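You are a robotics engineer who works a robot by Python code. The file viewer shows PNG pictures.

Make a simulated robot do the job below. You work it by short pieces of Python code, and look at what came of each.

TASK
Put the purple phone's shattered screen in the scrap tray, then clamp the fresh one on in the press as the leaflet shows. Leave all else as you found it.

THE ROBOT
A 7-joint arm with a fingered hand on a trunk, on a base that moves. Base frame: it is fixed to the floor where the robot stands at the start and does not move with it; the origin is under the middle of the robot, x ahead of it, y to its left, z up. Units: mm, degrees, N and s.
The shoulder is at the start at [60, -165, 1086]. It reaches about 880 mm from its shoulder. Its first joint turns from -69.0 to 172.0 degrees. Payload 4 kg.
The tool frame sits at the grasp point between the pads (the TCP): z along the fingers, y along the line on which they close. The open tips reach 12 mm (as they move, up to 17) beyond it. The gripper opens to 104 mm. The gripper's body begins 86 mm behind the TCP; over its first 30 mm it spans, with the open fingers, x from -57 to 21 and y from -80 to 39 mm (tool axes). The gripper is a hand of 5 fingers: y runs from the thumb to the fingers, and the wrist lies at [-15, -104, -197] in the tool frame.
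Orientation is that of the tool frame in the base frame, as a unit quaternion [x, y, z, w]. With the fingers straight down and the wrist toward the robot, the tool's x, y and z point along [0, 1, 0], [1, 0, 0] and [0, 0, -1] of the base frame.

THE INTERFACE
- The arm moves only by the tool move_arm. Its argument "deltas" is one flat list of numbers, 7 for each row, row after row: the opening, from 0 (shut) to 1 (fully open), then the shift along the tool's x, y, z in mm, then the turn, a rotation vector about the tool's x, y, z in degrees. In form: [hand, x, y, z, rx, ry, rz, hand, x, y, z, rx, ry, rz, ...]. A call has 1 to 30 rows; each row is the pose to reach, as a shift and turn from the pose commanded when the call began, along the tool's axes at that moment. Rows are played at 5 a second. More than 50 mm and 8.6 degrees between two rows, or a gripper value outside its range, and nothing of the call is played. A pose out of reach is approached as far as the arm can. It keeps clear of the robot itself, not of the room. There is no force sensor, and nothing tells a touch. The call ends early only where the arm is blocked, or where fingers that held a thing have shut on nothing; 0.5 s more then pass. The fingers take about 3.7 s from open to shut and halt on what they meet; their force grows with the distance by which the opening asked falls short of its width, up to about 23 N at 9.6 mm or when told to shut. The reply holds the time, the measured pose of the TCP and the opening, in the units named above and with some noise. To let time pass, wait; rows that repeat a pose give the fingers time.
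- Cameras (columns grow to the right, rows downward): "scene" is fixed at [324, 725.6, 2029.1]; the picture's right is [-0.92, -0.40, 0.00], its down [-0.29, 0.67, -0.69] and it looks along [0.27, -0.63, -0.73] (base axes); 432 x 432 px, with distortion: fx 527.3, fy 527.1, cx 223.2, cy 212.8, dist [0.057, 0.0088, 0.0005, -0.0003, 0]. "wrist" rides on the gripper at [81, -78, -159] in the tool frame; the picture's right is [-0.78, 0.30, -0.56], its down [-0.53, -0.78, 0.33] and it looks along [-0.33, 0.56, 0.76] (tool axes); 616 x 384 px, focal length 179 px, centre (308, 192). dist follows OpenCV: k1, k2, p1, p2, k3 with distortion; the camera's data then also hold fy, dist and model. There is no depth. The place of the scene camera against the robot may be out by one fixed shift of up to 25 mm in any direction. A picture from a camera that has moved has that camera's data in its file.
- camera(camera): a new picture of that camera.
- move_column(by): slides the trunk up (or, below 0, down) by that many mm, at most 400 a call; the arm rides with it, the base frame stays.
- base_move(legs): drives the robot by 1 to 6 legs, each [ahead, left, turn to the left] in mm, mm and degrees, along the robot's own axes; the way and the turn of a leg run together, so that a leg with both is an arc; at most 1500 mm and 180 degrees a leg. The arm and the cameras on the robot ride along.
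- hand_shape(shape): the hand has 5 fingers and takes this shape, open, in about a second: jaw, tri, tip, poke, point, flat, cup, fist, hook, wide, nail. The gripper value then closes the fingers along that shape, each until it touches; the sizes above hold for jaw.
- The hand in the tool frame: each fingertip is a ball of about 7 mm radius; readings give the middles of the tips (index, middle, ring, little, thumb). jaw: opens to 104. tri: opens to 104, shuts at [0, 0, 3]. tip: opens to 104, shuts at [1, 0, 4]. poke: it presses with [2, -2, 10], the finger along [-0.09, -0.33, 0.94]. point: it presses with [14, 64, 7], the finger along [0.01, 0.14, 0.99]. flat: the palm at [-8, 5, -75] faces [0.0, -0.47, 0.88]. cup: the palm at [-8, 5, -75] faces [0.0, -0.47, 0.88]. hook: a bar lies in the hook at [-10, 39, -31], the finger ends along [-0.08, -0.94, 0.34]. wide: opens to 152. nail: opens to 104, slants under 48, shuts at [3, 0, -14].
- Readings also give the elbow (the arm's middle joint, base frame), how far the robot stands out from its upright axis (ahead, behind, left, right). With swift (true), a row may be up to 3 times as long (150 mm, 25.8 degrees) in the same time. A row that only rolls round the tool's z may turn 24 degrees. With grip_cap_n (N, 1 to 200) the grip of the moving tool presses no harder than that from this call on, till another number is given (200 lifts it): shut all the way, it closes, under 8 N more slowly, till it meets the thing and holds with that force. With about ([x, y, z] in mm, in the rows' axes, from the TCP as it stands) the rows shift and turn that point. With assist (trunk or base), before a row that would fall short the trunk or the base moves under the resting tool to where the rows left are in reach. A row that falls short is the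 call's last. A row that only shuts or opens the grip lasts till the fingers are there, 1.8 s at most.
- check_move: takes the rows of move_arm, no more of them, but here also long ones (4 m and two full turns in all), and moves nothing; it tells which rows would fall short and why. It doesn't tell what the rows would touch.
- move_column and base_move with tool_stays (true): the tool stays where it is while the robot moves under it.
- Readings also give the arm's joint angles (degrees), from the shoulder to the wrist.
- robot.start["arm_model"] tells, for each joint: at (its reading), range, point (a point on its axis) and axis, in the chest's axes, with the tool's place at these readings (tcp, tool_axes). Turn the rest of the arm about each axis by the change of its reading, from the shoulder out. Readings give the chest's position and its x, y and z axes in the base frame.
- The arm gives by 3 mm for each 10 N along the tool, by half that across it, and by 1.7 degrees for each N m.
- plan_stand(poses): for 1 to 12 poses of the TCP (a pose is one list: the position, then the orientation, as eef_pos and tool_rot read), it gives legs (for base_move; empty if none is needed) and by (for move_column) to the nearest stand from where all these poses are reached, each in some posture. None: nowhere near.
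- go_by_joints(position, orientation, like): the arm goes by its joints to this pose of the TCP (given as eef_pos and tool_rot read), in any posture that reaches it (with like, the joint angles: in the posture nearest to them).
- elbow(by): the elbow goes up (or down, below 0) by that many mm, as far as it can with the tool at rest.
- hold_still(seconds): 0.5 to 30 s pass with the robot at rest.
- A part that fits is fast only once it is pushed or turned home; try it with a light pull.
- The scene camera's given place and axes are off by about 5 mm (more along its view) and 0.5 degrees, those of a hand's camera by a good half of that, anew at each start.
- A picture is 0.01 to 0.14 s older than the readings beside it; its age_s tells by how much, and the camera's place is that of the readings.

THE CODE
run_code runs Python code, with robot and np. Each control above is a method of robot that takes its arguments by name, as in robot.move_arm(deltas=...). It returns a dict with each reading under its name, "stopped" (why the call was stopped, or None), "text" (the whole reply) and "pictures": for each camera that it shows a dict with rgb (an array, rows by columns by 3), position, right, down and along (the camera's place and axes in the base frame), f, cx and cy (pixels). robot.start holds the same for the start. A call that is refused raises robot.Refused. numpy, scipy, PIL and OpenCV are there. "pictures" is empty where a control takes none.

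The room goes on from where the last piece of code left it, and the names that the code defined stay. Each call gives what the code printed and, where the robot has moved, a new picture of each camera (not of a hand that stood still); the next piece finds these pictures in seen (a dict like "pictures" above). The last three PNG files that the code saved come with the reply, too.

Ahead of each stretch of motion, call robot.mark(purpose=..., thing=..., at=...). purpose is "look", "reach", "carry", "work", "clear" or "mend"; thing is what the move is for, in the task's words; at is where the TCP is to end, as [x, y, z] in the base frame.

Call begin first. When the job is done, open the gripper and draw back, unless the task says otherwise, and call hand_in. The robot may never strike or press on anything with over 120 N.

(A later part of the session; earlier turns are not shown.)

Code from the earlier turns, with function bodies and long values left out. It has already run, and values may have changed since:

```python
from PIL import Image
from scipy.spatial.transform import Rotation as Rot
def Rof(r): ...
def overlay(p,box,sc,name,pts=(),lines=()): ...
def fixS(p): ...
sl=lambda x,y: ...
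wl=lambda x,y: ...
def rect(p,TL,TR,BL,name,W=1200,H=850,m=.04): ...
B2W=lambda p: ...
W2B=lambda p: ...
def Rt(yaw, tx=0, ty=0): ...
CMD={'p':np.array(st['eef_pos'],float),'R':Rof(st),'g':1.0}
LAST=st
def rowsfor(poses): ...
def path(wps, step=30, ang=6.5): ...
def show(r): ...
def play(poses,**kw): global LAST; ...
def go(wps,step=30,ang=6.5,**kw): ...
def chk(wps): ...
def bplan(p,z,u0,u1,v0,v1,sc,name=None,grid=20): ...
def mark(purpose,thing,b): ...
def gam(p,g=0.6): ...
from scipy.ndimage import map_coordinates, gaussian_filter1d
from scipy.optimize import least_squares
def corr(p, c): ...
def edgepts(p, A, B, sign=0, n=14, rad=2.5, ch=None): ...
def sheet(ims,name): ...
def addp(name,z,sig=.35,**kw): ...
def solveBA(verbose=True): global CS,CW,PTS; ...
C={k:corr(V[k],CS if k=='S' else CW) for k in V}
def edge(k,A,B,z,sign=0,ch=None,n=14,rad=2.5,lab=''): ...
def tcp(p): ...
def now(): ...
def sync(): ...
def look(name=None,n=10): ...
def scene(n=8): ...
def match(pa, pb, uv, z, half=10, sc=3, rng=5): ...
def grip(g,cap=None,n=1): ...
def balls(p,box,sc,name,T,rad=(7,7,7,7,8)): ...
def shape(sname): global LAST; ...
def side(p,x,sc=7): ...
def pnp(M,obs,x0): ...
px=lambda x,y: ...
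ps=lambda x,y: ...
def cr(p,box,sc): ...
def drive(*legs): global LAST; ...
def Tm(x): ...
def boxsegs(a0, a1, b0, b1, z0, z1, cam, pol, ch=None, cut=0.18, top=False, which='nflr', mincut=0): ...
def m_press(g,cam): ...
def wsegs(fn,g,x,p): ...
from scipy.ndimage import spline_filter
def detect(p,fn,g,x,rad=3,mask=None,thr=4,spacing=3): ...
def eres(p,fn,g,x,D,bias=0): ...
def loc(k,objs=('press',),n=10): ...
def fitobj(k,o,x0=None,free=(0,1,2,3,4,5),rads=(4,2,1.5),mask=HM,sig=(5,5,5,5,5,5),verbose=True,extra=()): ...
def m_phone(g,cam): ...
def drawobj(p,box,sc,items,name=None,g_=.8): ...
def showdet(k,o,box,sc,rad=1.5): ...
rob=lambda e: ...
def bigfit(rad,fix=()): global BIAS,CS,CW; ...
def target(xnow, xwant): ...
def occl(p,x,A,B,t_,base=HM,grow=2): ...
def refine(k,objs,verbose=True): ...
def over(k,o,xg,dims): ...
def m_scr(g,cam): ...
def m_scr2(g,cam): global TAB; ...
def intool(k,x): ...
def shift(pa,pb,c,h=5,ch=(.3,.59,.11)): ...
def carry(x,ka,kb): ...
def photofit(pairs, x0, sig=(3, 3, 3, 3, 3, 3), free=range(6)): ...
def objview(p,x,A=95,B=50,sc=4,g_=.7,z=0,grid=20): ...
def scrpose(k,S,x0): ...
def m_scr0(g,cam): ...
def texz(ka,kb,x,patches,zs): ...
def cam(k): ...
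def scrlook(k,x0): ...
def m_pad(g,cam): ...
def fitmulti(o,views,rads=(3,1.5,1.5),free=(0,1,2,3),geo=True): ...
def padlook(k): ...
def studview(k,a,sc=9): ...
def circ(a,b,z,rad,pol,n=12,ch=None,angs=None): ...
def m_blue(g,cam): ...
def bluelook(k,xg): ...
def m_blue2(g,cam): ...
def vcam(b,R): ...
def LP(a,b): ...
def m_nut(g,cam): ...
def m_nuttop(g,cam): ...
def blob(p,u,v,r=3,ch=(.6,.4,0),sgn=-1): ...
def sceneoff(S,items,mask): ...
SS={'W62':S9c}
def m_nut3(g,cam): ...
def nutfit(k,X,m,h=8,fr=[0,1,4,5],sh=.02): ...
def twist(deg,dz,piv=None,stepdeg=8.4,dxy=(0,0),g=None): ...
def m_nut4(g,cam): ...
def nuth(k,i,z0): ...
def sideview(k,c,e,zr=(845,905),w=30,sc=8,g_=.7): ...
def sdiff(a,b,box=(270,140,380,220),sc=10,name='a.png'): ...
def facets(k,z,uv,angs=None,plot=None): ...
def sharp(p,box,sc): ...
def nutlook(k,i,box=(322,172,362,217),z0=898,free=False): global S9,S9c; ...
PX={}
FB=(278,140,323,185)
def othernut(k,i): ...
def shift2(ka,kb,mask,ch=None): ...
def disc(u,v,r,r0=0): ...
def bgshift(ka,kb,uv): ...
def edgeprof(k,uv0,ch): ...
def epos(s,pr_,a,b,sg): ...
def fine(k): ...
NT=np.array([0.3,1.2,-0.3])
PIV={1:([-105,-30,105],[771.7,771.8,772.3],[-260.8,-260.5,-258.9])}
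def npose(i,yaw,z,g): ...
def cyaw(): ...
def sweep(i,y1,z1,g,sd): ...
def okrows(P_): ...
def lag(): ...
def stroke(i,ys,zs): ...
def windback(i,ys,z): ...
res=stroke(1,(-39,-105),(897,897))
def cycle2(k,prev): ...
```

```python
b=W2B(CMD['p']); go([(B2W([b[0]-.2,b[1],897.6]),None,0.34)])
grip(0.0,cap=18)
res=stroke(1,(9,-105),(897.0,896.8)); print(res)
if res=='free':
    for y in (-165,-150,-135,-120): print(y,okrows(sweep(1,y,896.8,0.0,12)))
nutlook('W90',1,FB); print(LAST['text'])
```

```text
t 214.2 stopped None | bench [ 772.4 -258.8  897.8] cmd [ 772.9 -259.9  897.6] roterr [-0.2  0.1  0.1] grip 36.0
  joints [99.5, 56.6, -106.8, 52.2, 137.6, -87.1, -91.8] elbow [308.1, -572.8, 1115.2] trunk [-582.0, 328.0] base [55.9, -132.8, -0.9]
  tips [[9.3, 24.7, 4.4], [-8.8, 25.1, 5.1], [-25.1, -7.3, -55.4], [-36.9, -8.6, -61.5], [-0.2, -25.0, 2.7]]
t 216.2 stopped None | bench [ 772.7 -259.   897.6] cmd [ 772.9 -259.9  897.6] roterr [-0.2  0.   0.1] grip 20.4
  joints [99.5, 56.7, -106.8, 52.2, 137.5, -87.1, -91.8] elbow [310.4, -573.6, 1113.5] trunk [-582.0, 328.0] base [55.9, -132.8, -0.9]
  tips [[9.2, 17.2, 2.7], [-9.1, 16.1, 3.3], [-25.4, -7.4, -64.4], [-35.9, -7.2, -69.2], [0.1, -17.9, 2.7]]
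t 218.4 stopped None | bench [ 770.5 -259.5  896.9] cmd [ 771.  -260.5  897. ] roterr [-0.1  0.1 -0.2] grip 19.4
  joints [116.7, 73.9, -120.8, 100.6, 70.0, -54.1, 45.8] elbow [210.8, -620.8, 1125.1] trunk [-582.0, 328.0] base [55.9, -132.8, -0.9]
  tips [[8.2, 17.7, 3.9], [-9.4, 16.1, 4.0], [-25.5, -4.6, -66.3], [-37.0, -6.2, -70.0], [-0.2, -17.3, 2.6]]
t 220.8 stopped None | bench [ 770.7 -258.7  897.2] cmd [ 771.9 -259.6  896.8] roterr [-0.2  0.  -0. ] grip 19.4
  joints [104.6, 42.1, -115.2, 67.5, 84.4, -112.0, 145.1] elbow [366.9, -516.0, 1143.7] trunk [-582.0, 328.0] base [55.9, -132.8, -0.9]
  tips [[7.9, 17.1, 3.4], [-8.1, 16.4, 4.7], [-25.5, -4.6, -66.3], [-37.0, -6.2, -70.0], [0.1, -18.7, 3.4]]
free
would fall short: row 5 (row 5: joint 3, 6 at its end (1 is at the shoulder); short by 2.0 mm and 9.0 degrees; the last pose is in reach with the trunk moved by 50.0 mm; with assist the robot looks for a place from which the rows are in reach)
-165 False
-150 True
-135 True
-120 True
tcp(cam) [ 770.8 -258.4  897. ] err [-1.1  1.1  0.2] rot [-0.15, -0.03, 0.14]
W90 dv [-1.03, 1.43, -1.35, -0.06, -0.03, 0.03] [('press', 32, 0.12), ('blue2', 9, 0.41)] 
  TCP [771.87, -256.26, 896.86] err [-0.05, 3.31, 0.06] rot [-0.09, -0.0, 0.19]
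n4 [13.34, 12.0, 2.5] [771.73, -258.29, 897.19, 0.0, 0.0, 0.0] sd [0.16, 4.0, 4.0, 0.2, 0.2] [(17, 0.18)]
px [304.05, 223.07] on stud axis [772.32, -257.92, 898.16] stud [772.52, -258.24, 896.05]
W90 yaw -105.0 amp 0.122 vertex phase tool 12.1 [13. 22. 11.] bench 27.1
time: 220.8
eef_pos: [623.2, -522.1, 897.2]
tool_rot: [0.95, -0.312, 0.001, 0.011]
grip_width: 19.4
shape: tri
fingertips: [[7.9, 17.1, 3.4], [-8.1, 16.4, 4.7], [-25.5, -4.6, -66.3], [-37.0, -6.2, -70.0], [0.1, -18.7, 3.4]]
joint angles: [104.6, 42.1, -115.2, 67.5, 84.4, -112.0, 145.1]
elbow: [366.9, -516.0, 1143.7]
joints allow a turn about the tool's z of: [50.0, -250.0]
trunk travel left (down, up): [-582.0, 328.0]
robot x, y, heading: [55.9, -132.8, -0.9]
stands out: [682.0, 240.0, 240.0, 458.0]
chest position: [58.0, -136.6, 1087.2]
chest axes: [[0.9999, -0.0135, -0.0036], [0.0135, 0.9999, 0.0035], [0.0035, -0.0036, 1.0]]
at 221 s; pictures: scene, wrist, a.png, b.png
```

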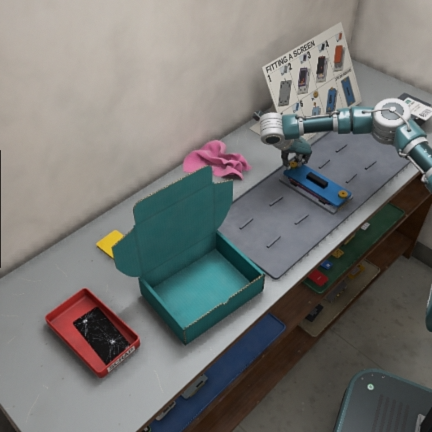

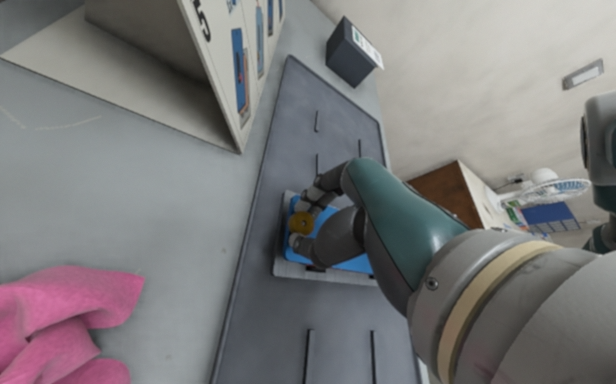

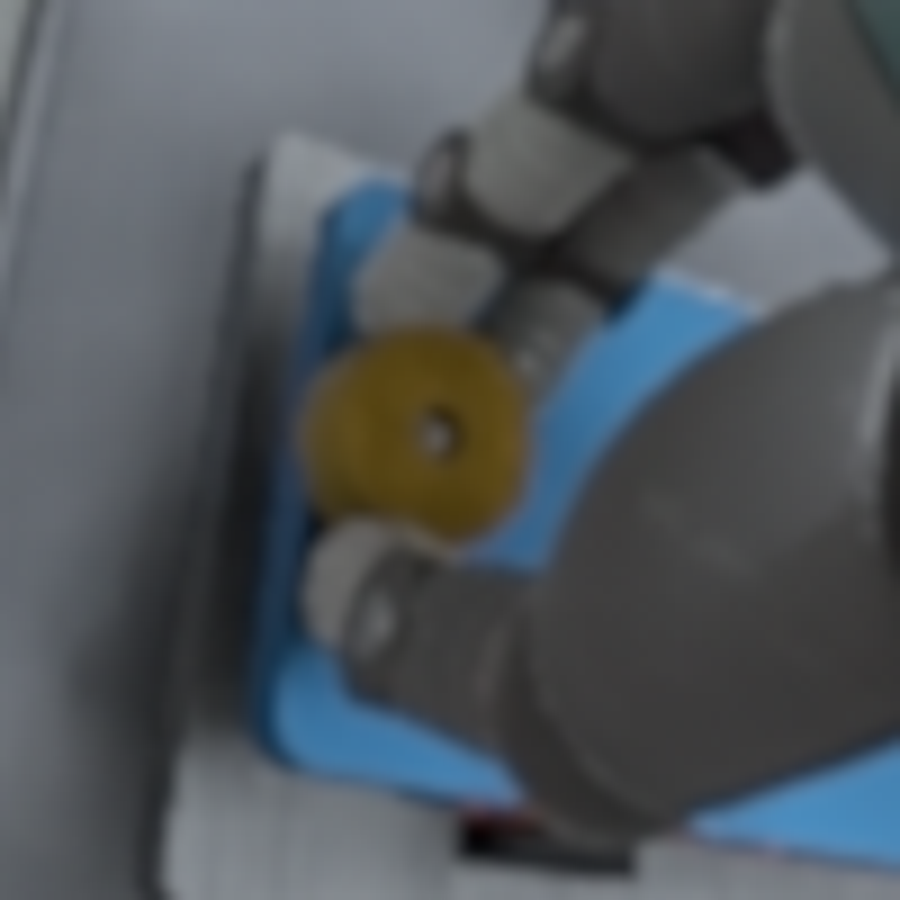

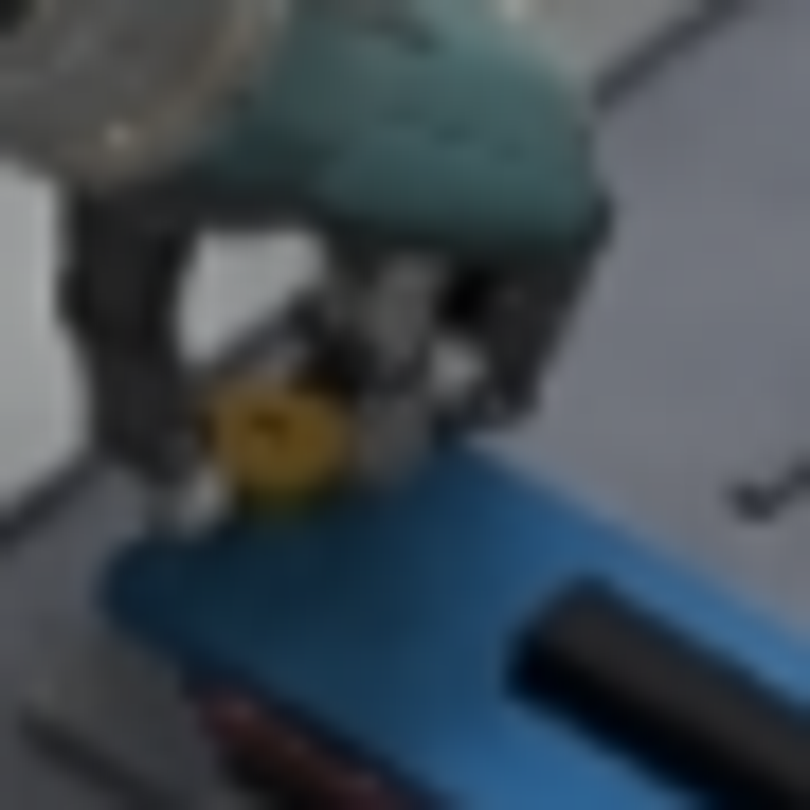

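```python
res=stroke(1,(-147,),(896.7,)); print(res)
nutlook('W91',1,FB); sdiff(SS['W90'],SS['W91'],name='c.png')
```

```text
t 222.3 stopped None | bench [ 772.5 -260.1  896.5] cmd [ 772.7 -259.9  896.7] roterr [-0.1 -0.2 -0. ] grip 19.7
  joints [104.0, 29.6, -134.4, 37.4, 118.3, -115.5, 165.8] elbow [406.8, -457.8, 1148.0] trunk [-582.0, 328.0] base [55.9, -132.7, -0.9]
  tips [[9.3, 15.7, 3.0], [-8.4, 16.1, 4.1], [-25.5, -4.6, -66.3], [-37.0, -6.2, -70.0], [-0.7, -18.4, 1.5]]
free
tcp(cam) [ 772.1 -257.9  898.9] err [-0.6  2.   2.2] rot [0.01, -0.16, 0.16]
W91 dv [-1.87, 1.6, -0.66, 0.01, -0.07, 0.01] [('press', 22, 0.17), ('blue2', 11, 0.43)] 
  TCP [774.53, -257.57, 897.66] err [1.79, 2.33, 0.96] rot [0.04, -0.1, 0.13]
n4 [13.47, 12.0, 2.5] [772.29, -259.0, 897.98, 0.0, 0.0, 0.0] sd [0.12, 4.0, 4.0, 0.21, 0.12] [(16, 0.29)]
px [304.53, 222.71] on stud axis [772.37, -259.04, 898.1] stud [772.52, -258.24, 896.05]
W91 yaw -147.0 amp 0.065 vertex phase tool 15.5 [12. 17. 23.] bench 18.5
at 222 s; pictures: scene, wrist, a.png, b.png, c.png
```

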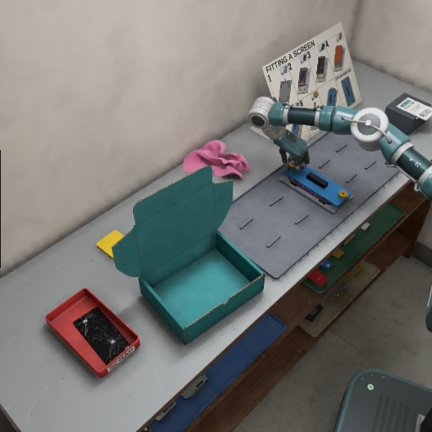

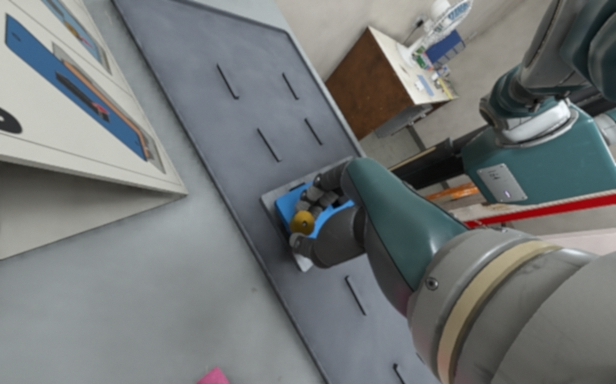

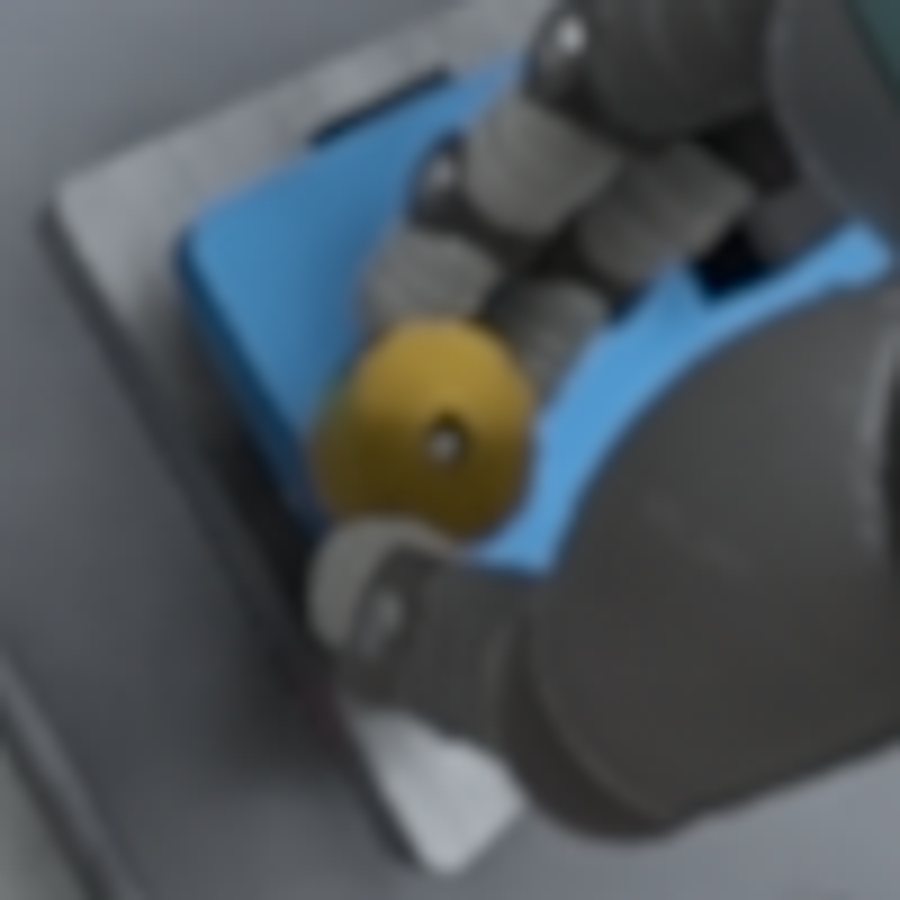

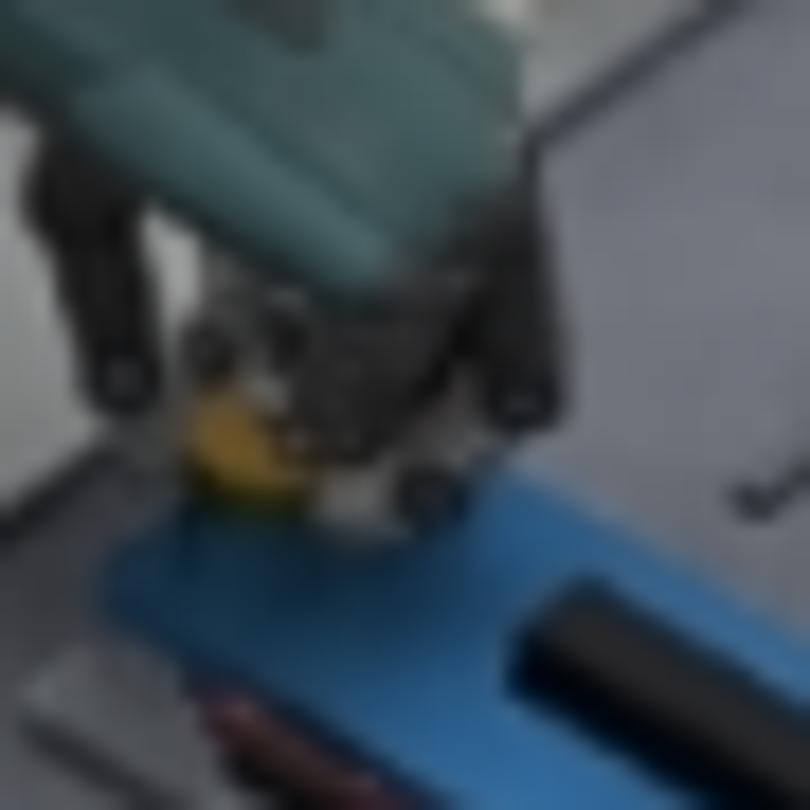

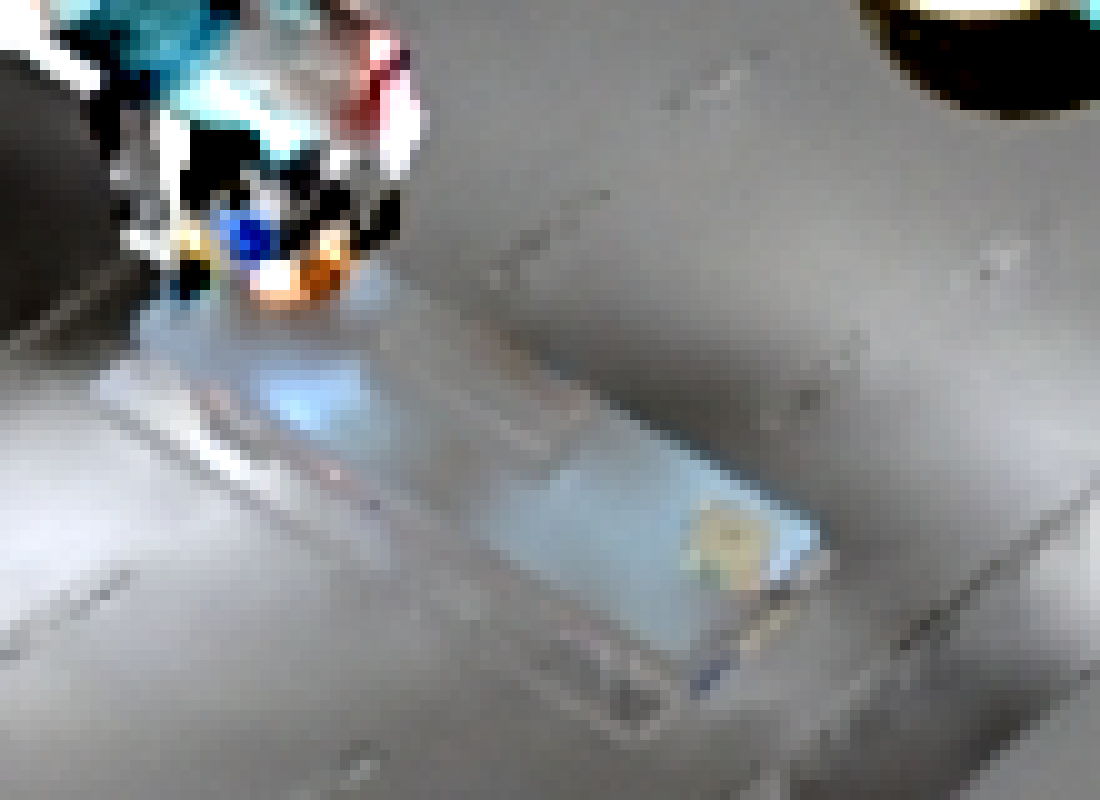

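```python
if windback(1,(-30,105),897.6):
    nutlook('W92',1,FB); othernut('W92',0); fine('W89'); fine('W92')
    sheet([sharp(C[q],(282,201,327,246),14) for q in('W89','W92')],'c.png')
    for q in('W85','W87','W88','W89','W92'): facets(q,898,PX[q],np.arange(0,360,2.))
```

```text
t 223.8 stopped None | bench [ 773.1 -260.4  896.6] cmd [ 772.7 -259.9  896.7] roterr [ 0.1 -0.2 -0. ] grip 40.3
  joints [104.0, 29.6, -134.4, 37.5, 118.2, -115.5, 165.7] elbow [406.8, -457.8, 1148.0] trunk [-582.0, 328.0] base [56.0, -132.8, -0.9]
  tips [[9.4, 25.7, 3.5], [-9.5, 27.3, 4.2], [-25.7, -8.1, -58.9], [-37.2, -7.8, -63.7], [0.3, -27.7, 4.1]]
t 226.6 stopped None | bench [ 770.  -260.5  897.5] cmd [ 770.8 -260.2  897.6] roterr [ 0.  -0.1 -0.3] grip 40.3
  joints [115.4, 63.9, -121.3, 100.9, 60.3, -77.9, 91.4] elbow [260.0, -597.4, 1146.2] trunk [-582.0, 328.0] base [55.9, -132.8, -0.9]
  tips [[9.4, 25.7, 3.5], [-9.5, 27.3, 4.2], [-25.1, -7.7, -55.8], [-35.6, -7.9, -62.5], [0.3, -27.7, 4.1]]
t 228.9 stopped None | bench [ 773.9 -259.5  898.5] cmd [ 773.1 -259.9  897.6] roterr [-0.4 -0.1 -0.2] grip 40.3
  joints [99.2, 56.4, -106.2, 51.5, 137.5, -87.8, -92.5] elbow [311.4, -572.9, 1112.9] trunk [-582.0, 328.0] base [56.0, -132.8, -0.9]
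  tips [[9.4, 25.7, 3.5], [-9.5, 27.3, 4.2], [-25.1, -7.7, -55.8], [-35.6, -7.9, -62.5], [0.3, -27.7, 4.1]]
tcp(cam) [ 772.9 -259.7  899.8] err [-0.2  0.1  2.2] rot [-0.46, -0.04, -0.21]
W92 dv [0.76, 1.29, 1.62, 0.19, -0.05, -0.05] [('press', 43, 0.22), ('blue2', 99, 0.23)] 
  TCP [774.07, -258.72, 898.61] err [0.97, 1.15, 1.01] rot [-0.56, 0.03, -0.37]
n4 [13.39, 12.0, 2.5] [770.94, -259.02, 898.95, 0.0, 0.0, 0.0] sd [0.09, 4.0, 4.0, 0.12, 0.14] [(19, 0.18)]
px [301.63, 223.03] on stud axis [771.56, -257.76, 896.95] stud [772.52, -258.24, 896.05]
W92 yaw 105.5 amp 0.062 vertex phase tool 6.1 [ 6.  4. 11.] bench 21.6
n4 [13.87, 12.0, 2.5] [578.07, -259.18, 899.5, 0.0, 0.0, 0.0] sd [0.05, 4.0, 4.0, 0.07, 0.09] [(24, 0.19)]
  nut 0 on axis [578.52, -259.47, 899.96]
W92 yaw 105.5 amp 0.174 vertex phase tool 0.7 [ 3.  1. 29.] bench 16.2
W89 edges px [-8.29, 11.91, 16.14] mean mm down 11.98 hole [-0.78, 0.17] uv0 [304.27, 223.21]
W92 edges px [-8.14, 12.5, 16.57] mean mm down 12.68 hole [-0.89, -0.36] uv0 [303.32, 222.81]
W85 yaw 105.5 amp 0.059 vertex phase tool 14.6 [13. 17. 12.] bench 0.1
W87 yaw 105.4 amp 0.073 vertex phase tool 17.8 [14. 19. 20.] bench 3.2
W88 yaw 105.2 amp 0.069 vertex phase tool 15.5 [14. 18. 14.] bench 0.7
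W89 yaw 105.2 amp 0.066 vertex phase tool 18.5 [14. 20. 19.] bench 3.7
W92 yaw 105.5 amp 0.051 vertex phase tool 7.1 [ 7. 11.  5.] bench 22.6
at 229 s; pictures: scene, wrist, a.png, b.png, c.png
```

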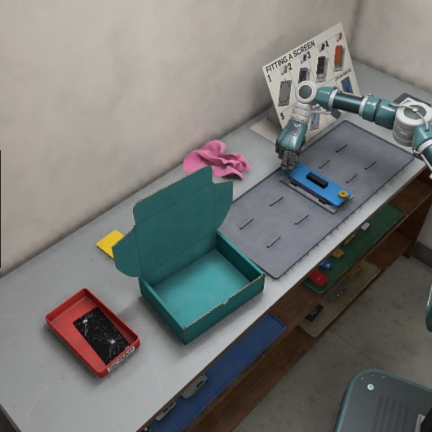

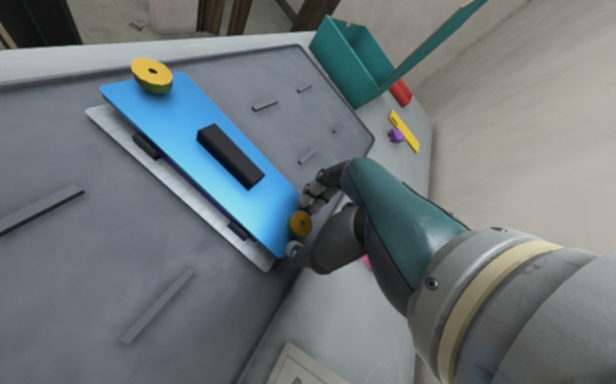

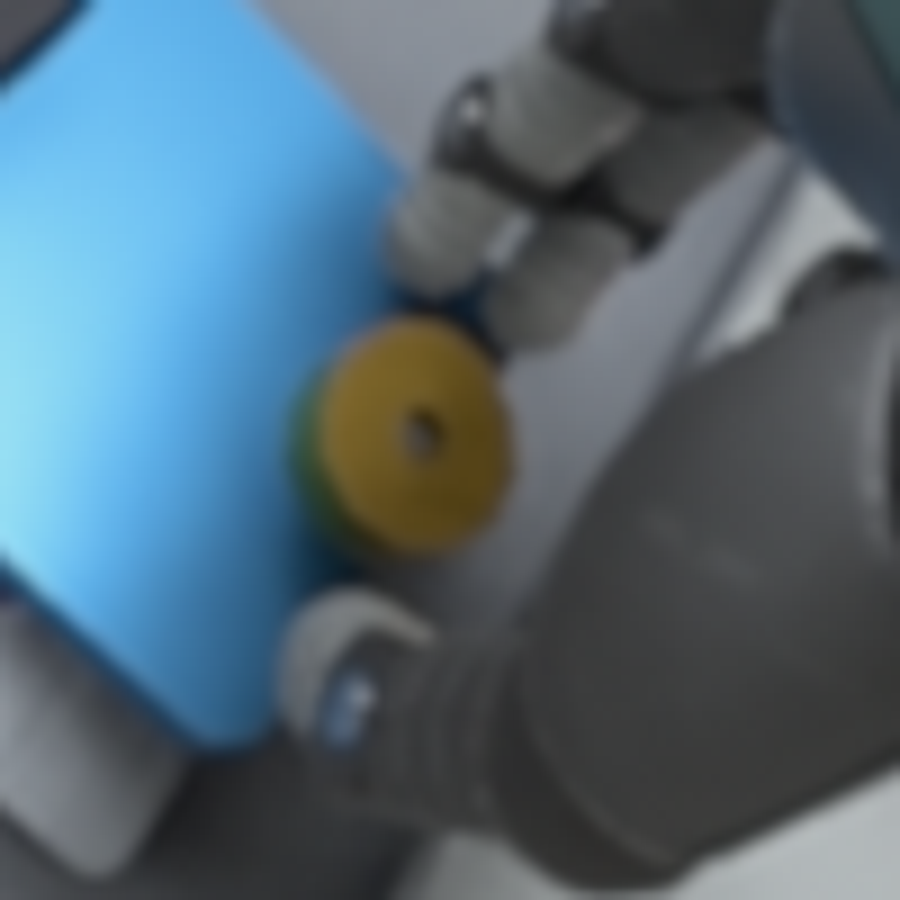

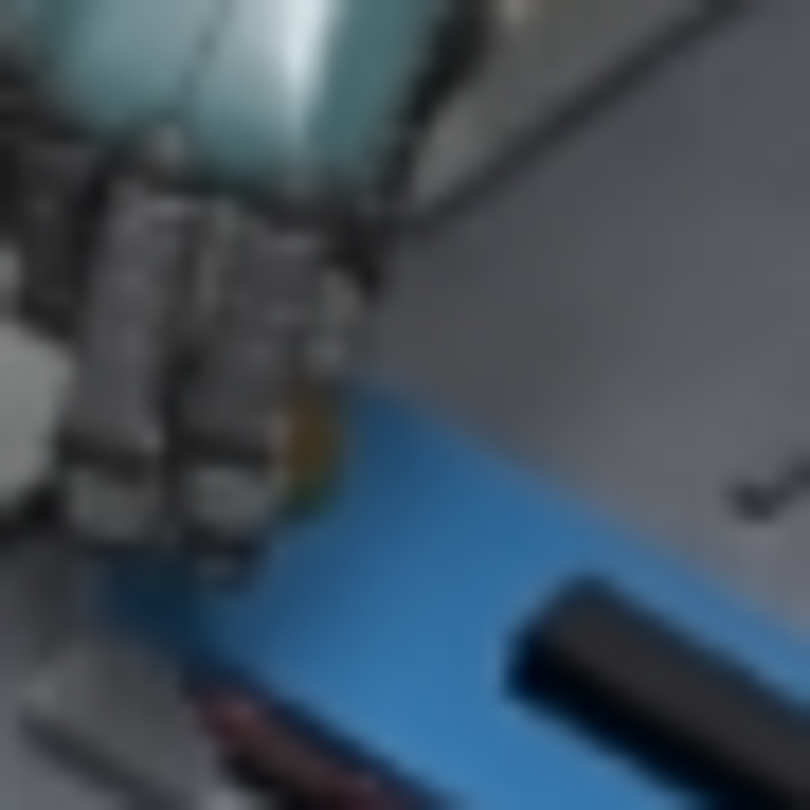

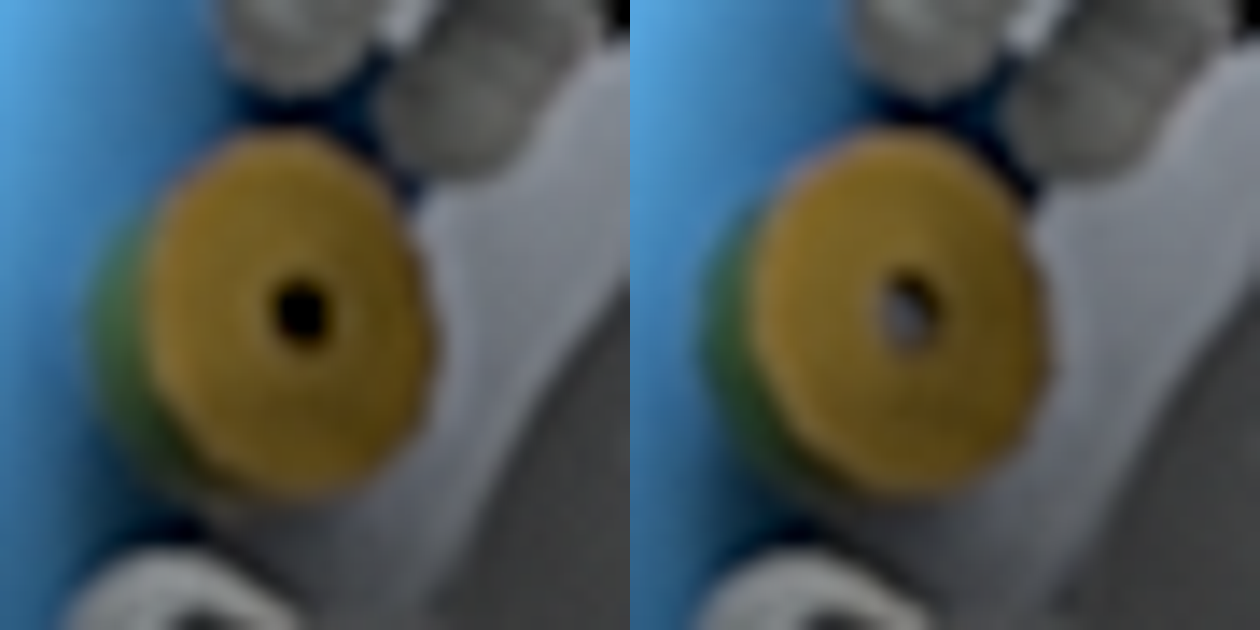

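```python
b=W2B(CMD['p']); go([(B2W([b[0]-.6,b[1],897.0]),None,0.34)])
grip(0.0,cap=18)
res=stroke(1,(60,),(896.6,)); print(res)
nutlook('W93',1,FB)
sheet([sharp(C[q],(275,190,335,255),10) for q in('W90','W93')],'c.png')
```

```text
t 229.7 stopped None | bench [ 772.1 -259.1  898.3] cmd [ 772.5 -259.9  897. ] roterr [-0.2  0.  -0.1] grip 35.8
  joints [99.2, 56.5, -106.2, 51.8, 137.3, -87.6, -92.1] elbow [310.1, -576.8, 1113.9] trunk [-582.0, 328.0] base [55.9, -132.8, -0.9]
  tips [[9.9, 24.3, 4.4], [-9.2, 24.7, 3.4], [-25.1, -7.7, -55.8], [-35.6, -7.9, -62.5], [-0.8, -25.7, 3.5]]
t 231.2 stopped None | bench [ 771.8 -259.   898.2] cmd [ 772.5 -259.9  897. ] roterr [-0.2  0.1 -0.1] grip 20.3
  joints [99.2, 56.5, -106.2, 51.8, 137.3, -87.6, -92.1] elbow [310.1, -576.8, 1113.9] trunk [-582.0, 328.0] base [55.9, -132.8, -0.9]
  tips [[8.2, 17.5, 3.9], [-9.5, 15.6, 3.8], [-23.5, -6.5, -61.0], [-35.4, -7.0, -66.8], [-0.1, -18.5, 2.6]]
t 232.5 stopped None | bench [ 771.6 -261.4  897.1] cmd [ 772.  -260.5  896.6] roterr [ 0.1  0.2 -0.2] grip 20.7
  joints [108.1, 71.8, -112.6, 80.3, 120.5, -54.9, -40.8] elbow [228.8, -617.3, 1117.2] trunk [-582.0, 328.0] base [55.9, -132.8, -0.8]
  tips [[7.0, 17.9, 2.5], [-9.5, 15.6, 3.8], [-24.3, -5.5, -65.3], [-37.2, -5.9, -71.2], [-1.2, -17.9, 2.7]]
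free
tcp(cam) [ 771.2 -260.9  897.6] err [-0.8 -0.4  1. ] rot [0.03, 0.25, -0.11]
W93 dv [0.3, 0.49, 0.29, 0.28, -0.05, 0.11] [('press', 63, 0.15), ('blue2', 103, 0.16)] 
  TCP [771.48, -260.35, 897.45] err [-0.51, 0.2, 0.85] rot [-0.2, 0.43, -0.2]
n4 [13.58, 12.0, 2.5] [772.44, -258.64, 897.78, 0.0, 0.0, 0.0] sd [0.09, 4.0, 4.0, 0.11, 0.14] [(19, 0.19)]
px [304.32, 223.27] on stud axis [772.63, -258.6, 897.51] stud [772.52, -258.24, 896.05]
W93 yaw 60.4 amp 0.06 vertex phase tool 9.3 [15. 10.  7.] bench 9.6
at 232 s; pictures: scene, wrist, a.png, b.png, c.png
```

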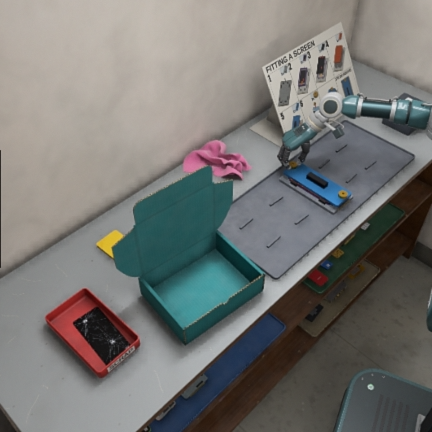

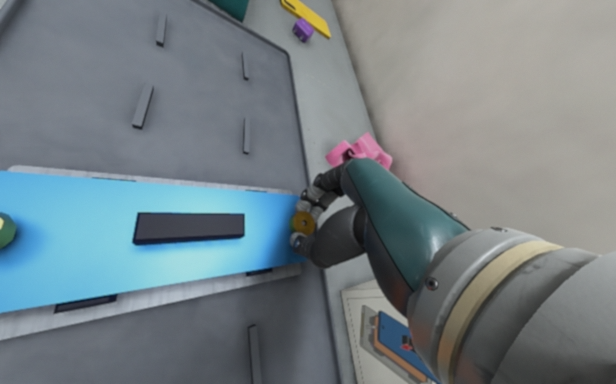

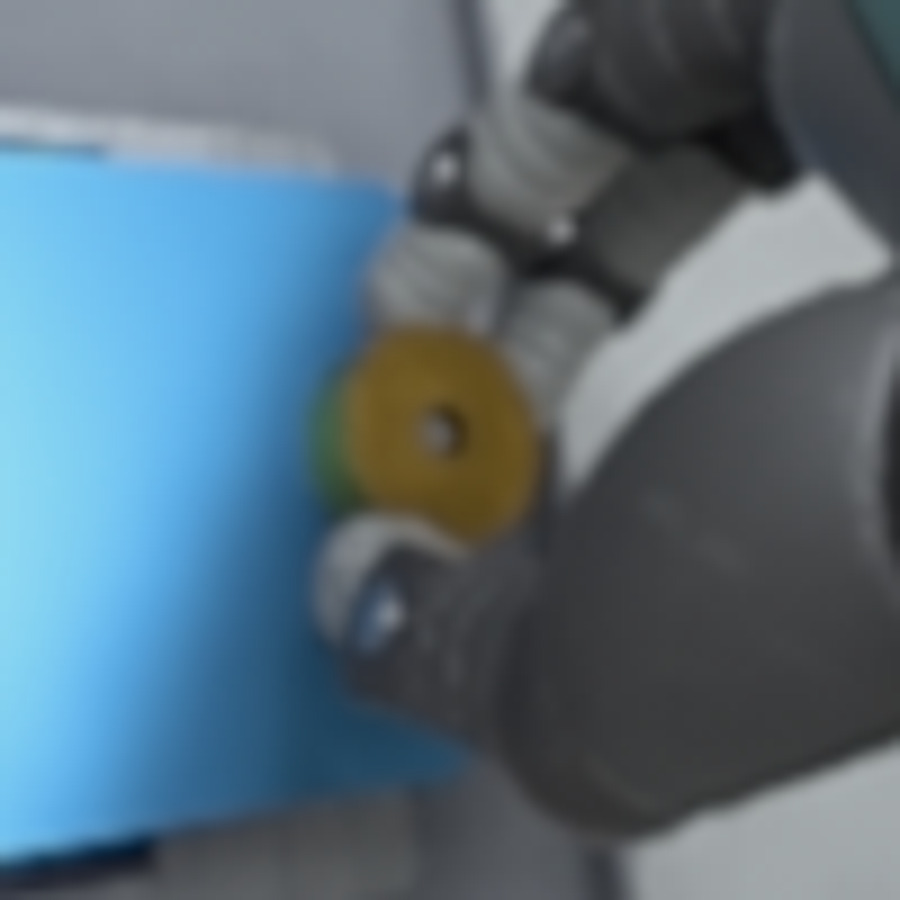

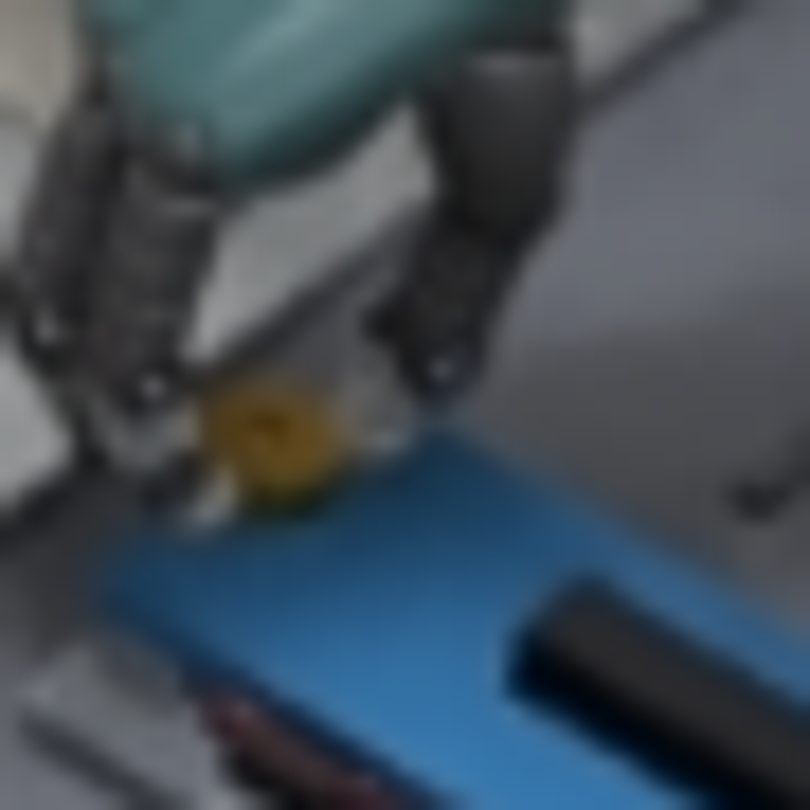

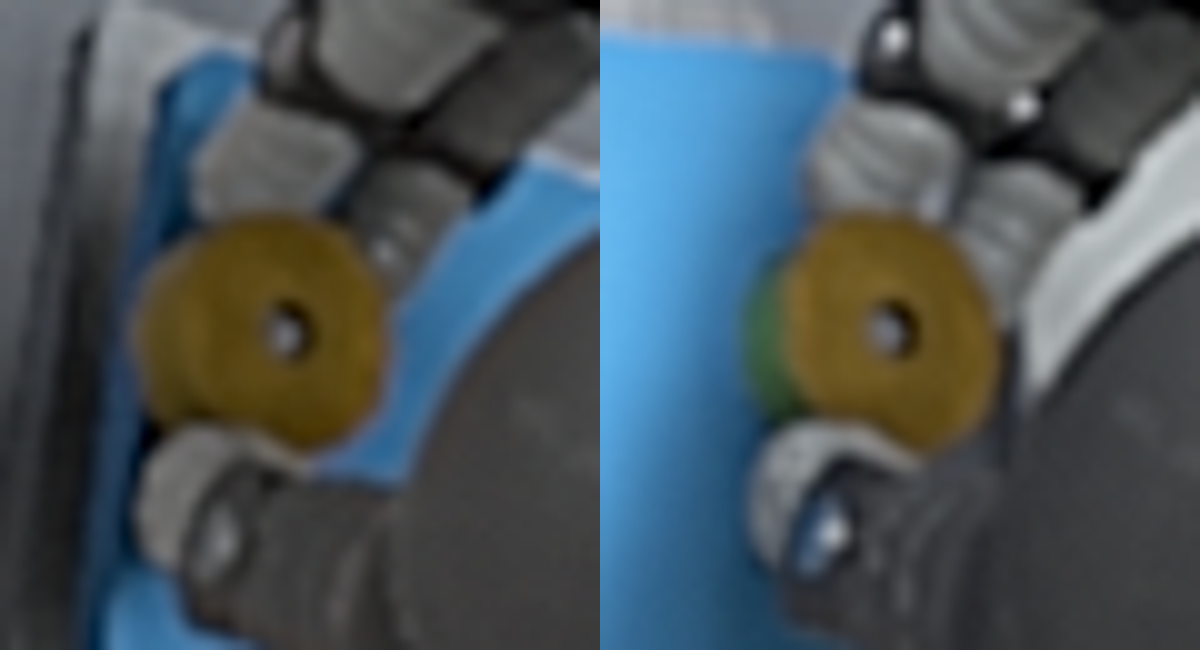

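```python
res=stroke(1,(-15,),(896.5,)); print(res)
nutlook('W94',1,FB)
sheet([sharp(C[q],(275,190,335,255),10) for q in('W93','W94')],'c.png')
```

```text
t 234.4 stopped None | bench [ 771.  -259.9  896.5] cmd [ 770.8 -260.3  896.5] roterr [-0.1 -0.4  0.1] grip 20.7
  joints [116.6, 68.2, -122.0, 102.4, 60.3, -68.5, 77.0] elbow [241.7, -606.3, 1140.4] trunk [-582.0, 328.0] base [55.9, -132.7, -0.9]
  tips [[7.0, 17.9, 2.5], [-10.5, 16.1, 3.1], [-24.3, -5.5, -65.3], [-37.2, -5.9, -71.2], [-0.1, -18.0, 3.2]]
free
tcp(cam) [ 770.8 -260.4  897.2] err [-0.  -0.1  0.7] rot [-0.07, -0.28, 0.22]
W94 dv [-2.8, -0.24, -0.34, 0.03, 0.05, -0.05] [('press', 17, 0.05), ('blue2', 77, 0.19)] 
  TCP [770.75, -258.03, 896.08] err [-0.08, 2.26, -0.42] rot [-0.11, -0.34, 0.19]
n4 [13.53, 12.0, 2.5] [772.51, -258.3, 896.41, 0.0, 0.0, 0.0] sd [0.09, 4.0, 4.0, 0.14, 0.11] [(19, 0.13)]
px [304.13, 223.33] on stud axis [772.5, -258.26, 896.49] stud [772.52, -258.24, 896.05]
W94 yaw -15.0 amp 0.106 vertex phase tool 11.4 [14. 13.  8.] bench 26.3
at 234 s; pictures: scene, wrist, a.png, b.png, c.png
```

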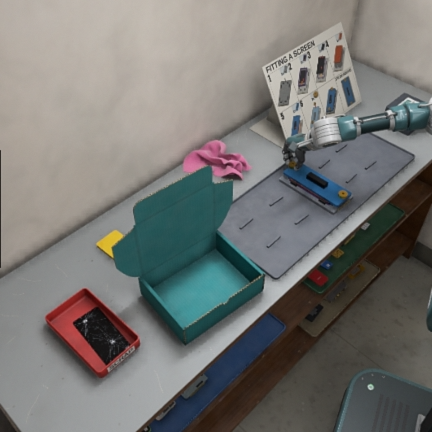

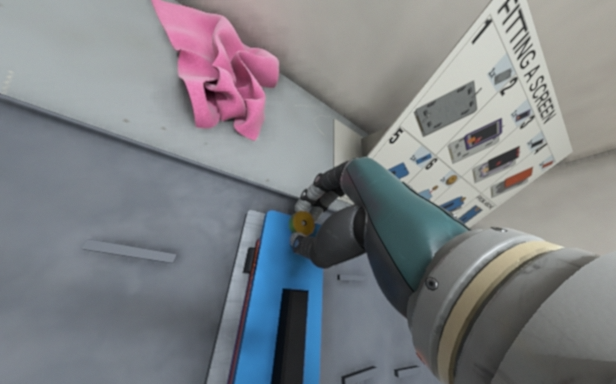

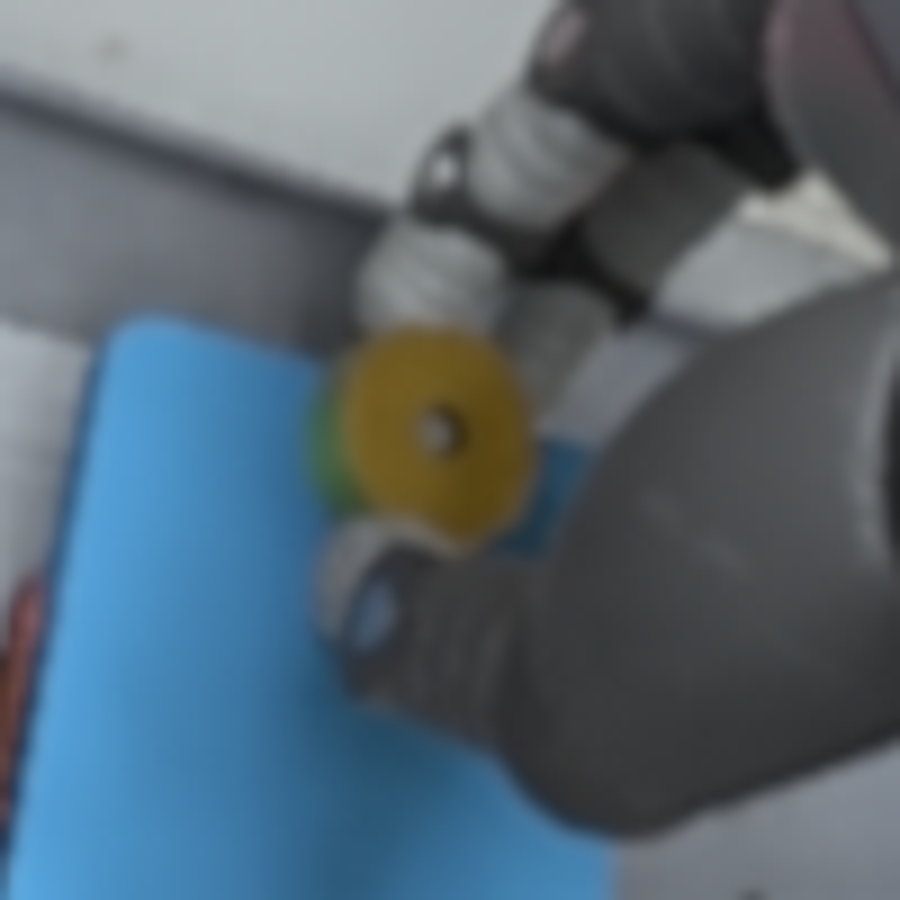

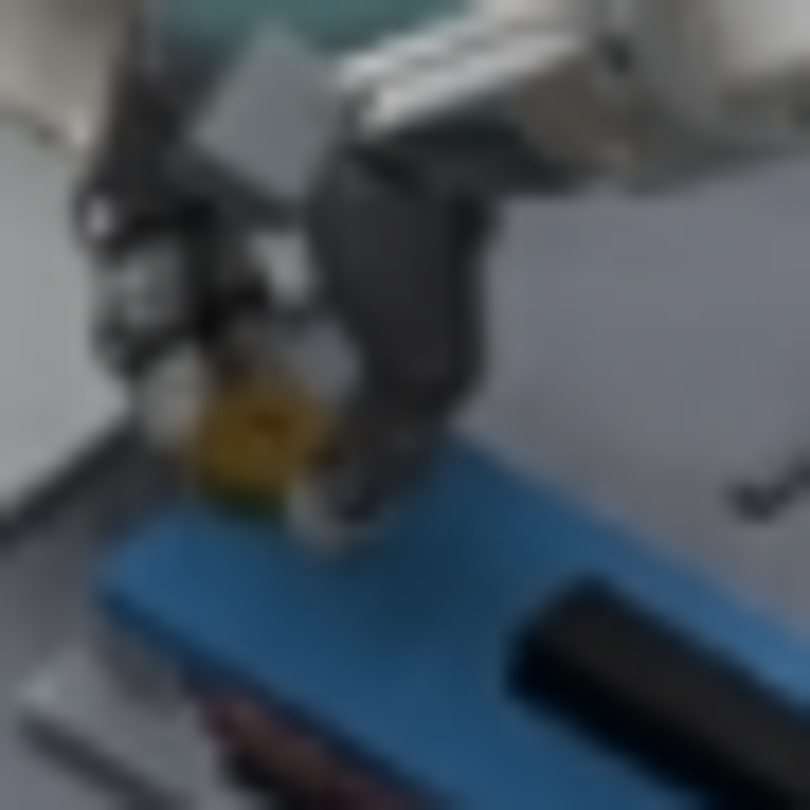

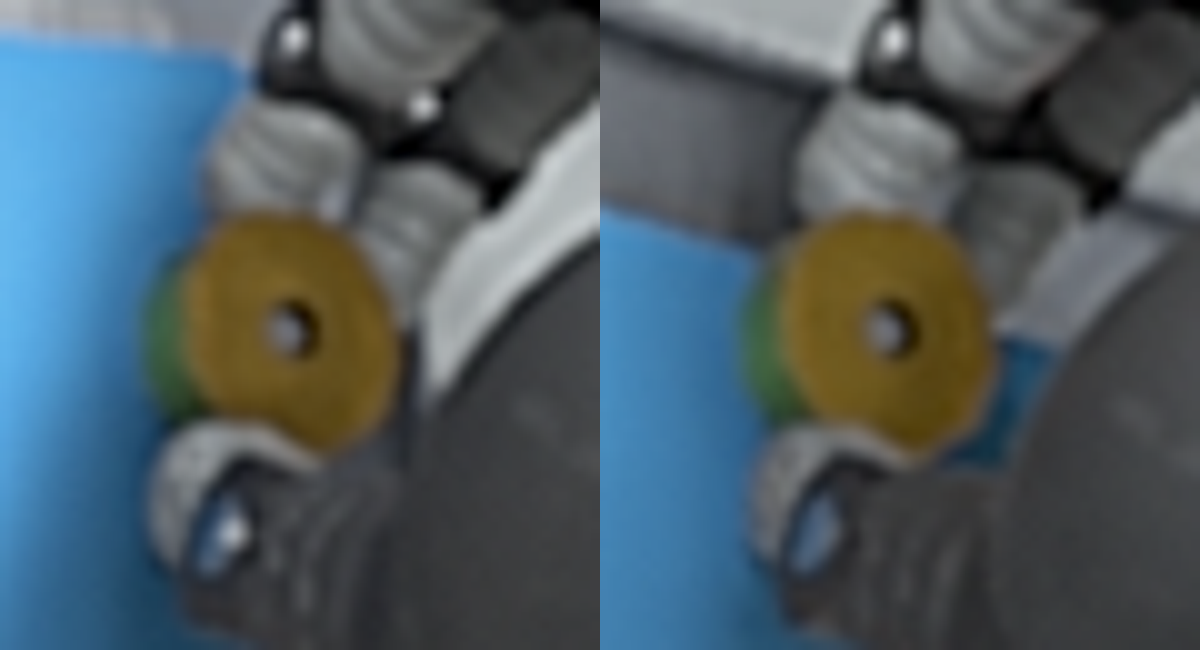

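```python
def sshift(ka,kb,u,v,r):
    jj,ii=np.meshgrid(np.arange(u-r,u+r+1),np.arange(v-r,v+r+1)); jj=jj.ravel();ii=ii.ravel()
    def prep(k):
        f=SS[k]['f32']; return spline_filter((f[...,2]-f[...,0])/(f.sum(2)+10))
    A,B_=prep(ka),prep(kb)
    def f(d):
        I=map_coordinates(A,[ii-d[1]/2,jj-d[0]/2],prefilter=False); J=map_coordinates(B_,[ii+d[1]/2,jj+d[0]/2],prefilter=False); return (I-I.mean())/I.std()-(J-J.mean())/J.std()
    return least_squares(f,[.01,.01]).x.round(2).tolist()
for k in('W78','W85','W89','W92','W93','W94'): print(k,sshift('W73',k,337,204,5))
if abs(sshift('W73','W94',337,204,5)[1])<.15:
    res=stroke(1,(-81,-147),(896.4,896.3)); print(res)
    nutlook('W95',1,FB); print(sshift('W73','W95',337,204,5))
    sheet([sharp(C[q],(275,190,335,255),10) for q in('W91','W95')],'c.png')
```

```text
W78 [0.09, 0.01]
W85 [0.09, -0.04]
W89 [0.09, -0.06]
W92 [0.1, -0.05]
W93 [0.13, -0.05]
W94 [-0.07, -0.21]
at 234 s; pictures: none, as the robot has not moved
```

```python
for k in('W76','W81','W82','W83','W84','W90','W91','W93','W94'): print(k,sshift('W73',k,337,204,5),sshift('W73',k,318,181,9),sshift('W73',k,343,194,6))
def ndiff(a,b,box=(270,140,380,220),sc=10,name='a.png'):
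    from scipy.ndimage import gaussian_filter
    r=np.log(SS[b]['f32']+10)-np.log(SS[a]['f32']+10); r-=gaussian_filter(r,(3,3,0))
    d=np.clip(128+600*r,0,255).astype(np.uint8); Image.fromarray(d).crop(box).resize(((box[2]-box[0])*sc,(box[3]-box[1])*sc),Image.NEAREST).save(name)
ndiff('W84','W94'); ndiff('W93','W94',name='b.png')
```

```text
W76 [0.05, 0.01] [-0.03, -0.02] [0.03, 0.02]
W81 [0.02, -0.12] [-0.04, 0.01] [0.07, 0.15]
W82 [-0.14, -0.15] [0.03, 0.06] [0.04, 0.09]
W83 [-0.13, -0.23] [-0.0, 0.05] [0.03, 0.06]
W84 [-0.07, -0.26] [-0.05, 0.05] [0.05, 0.12]
W90 [-0.08, -0.19] [0.11, 0.0] [0.04, 0.07]
W91 [0.0, -0.17] [0.08, -0.01] [0.03, 0.09]
W93 [0.13, -0.05] [0.08, -0.06] [0.05, 0.02]
W94 [-0.07, -0.21] [0.04, 0.08] [0.05, 0.06]
at 234 s; pictures: a.png, b.png
```

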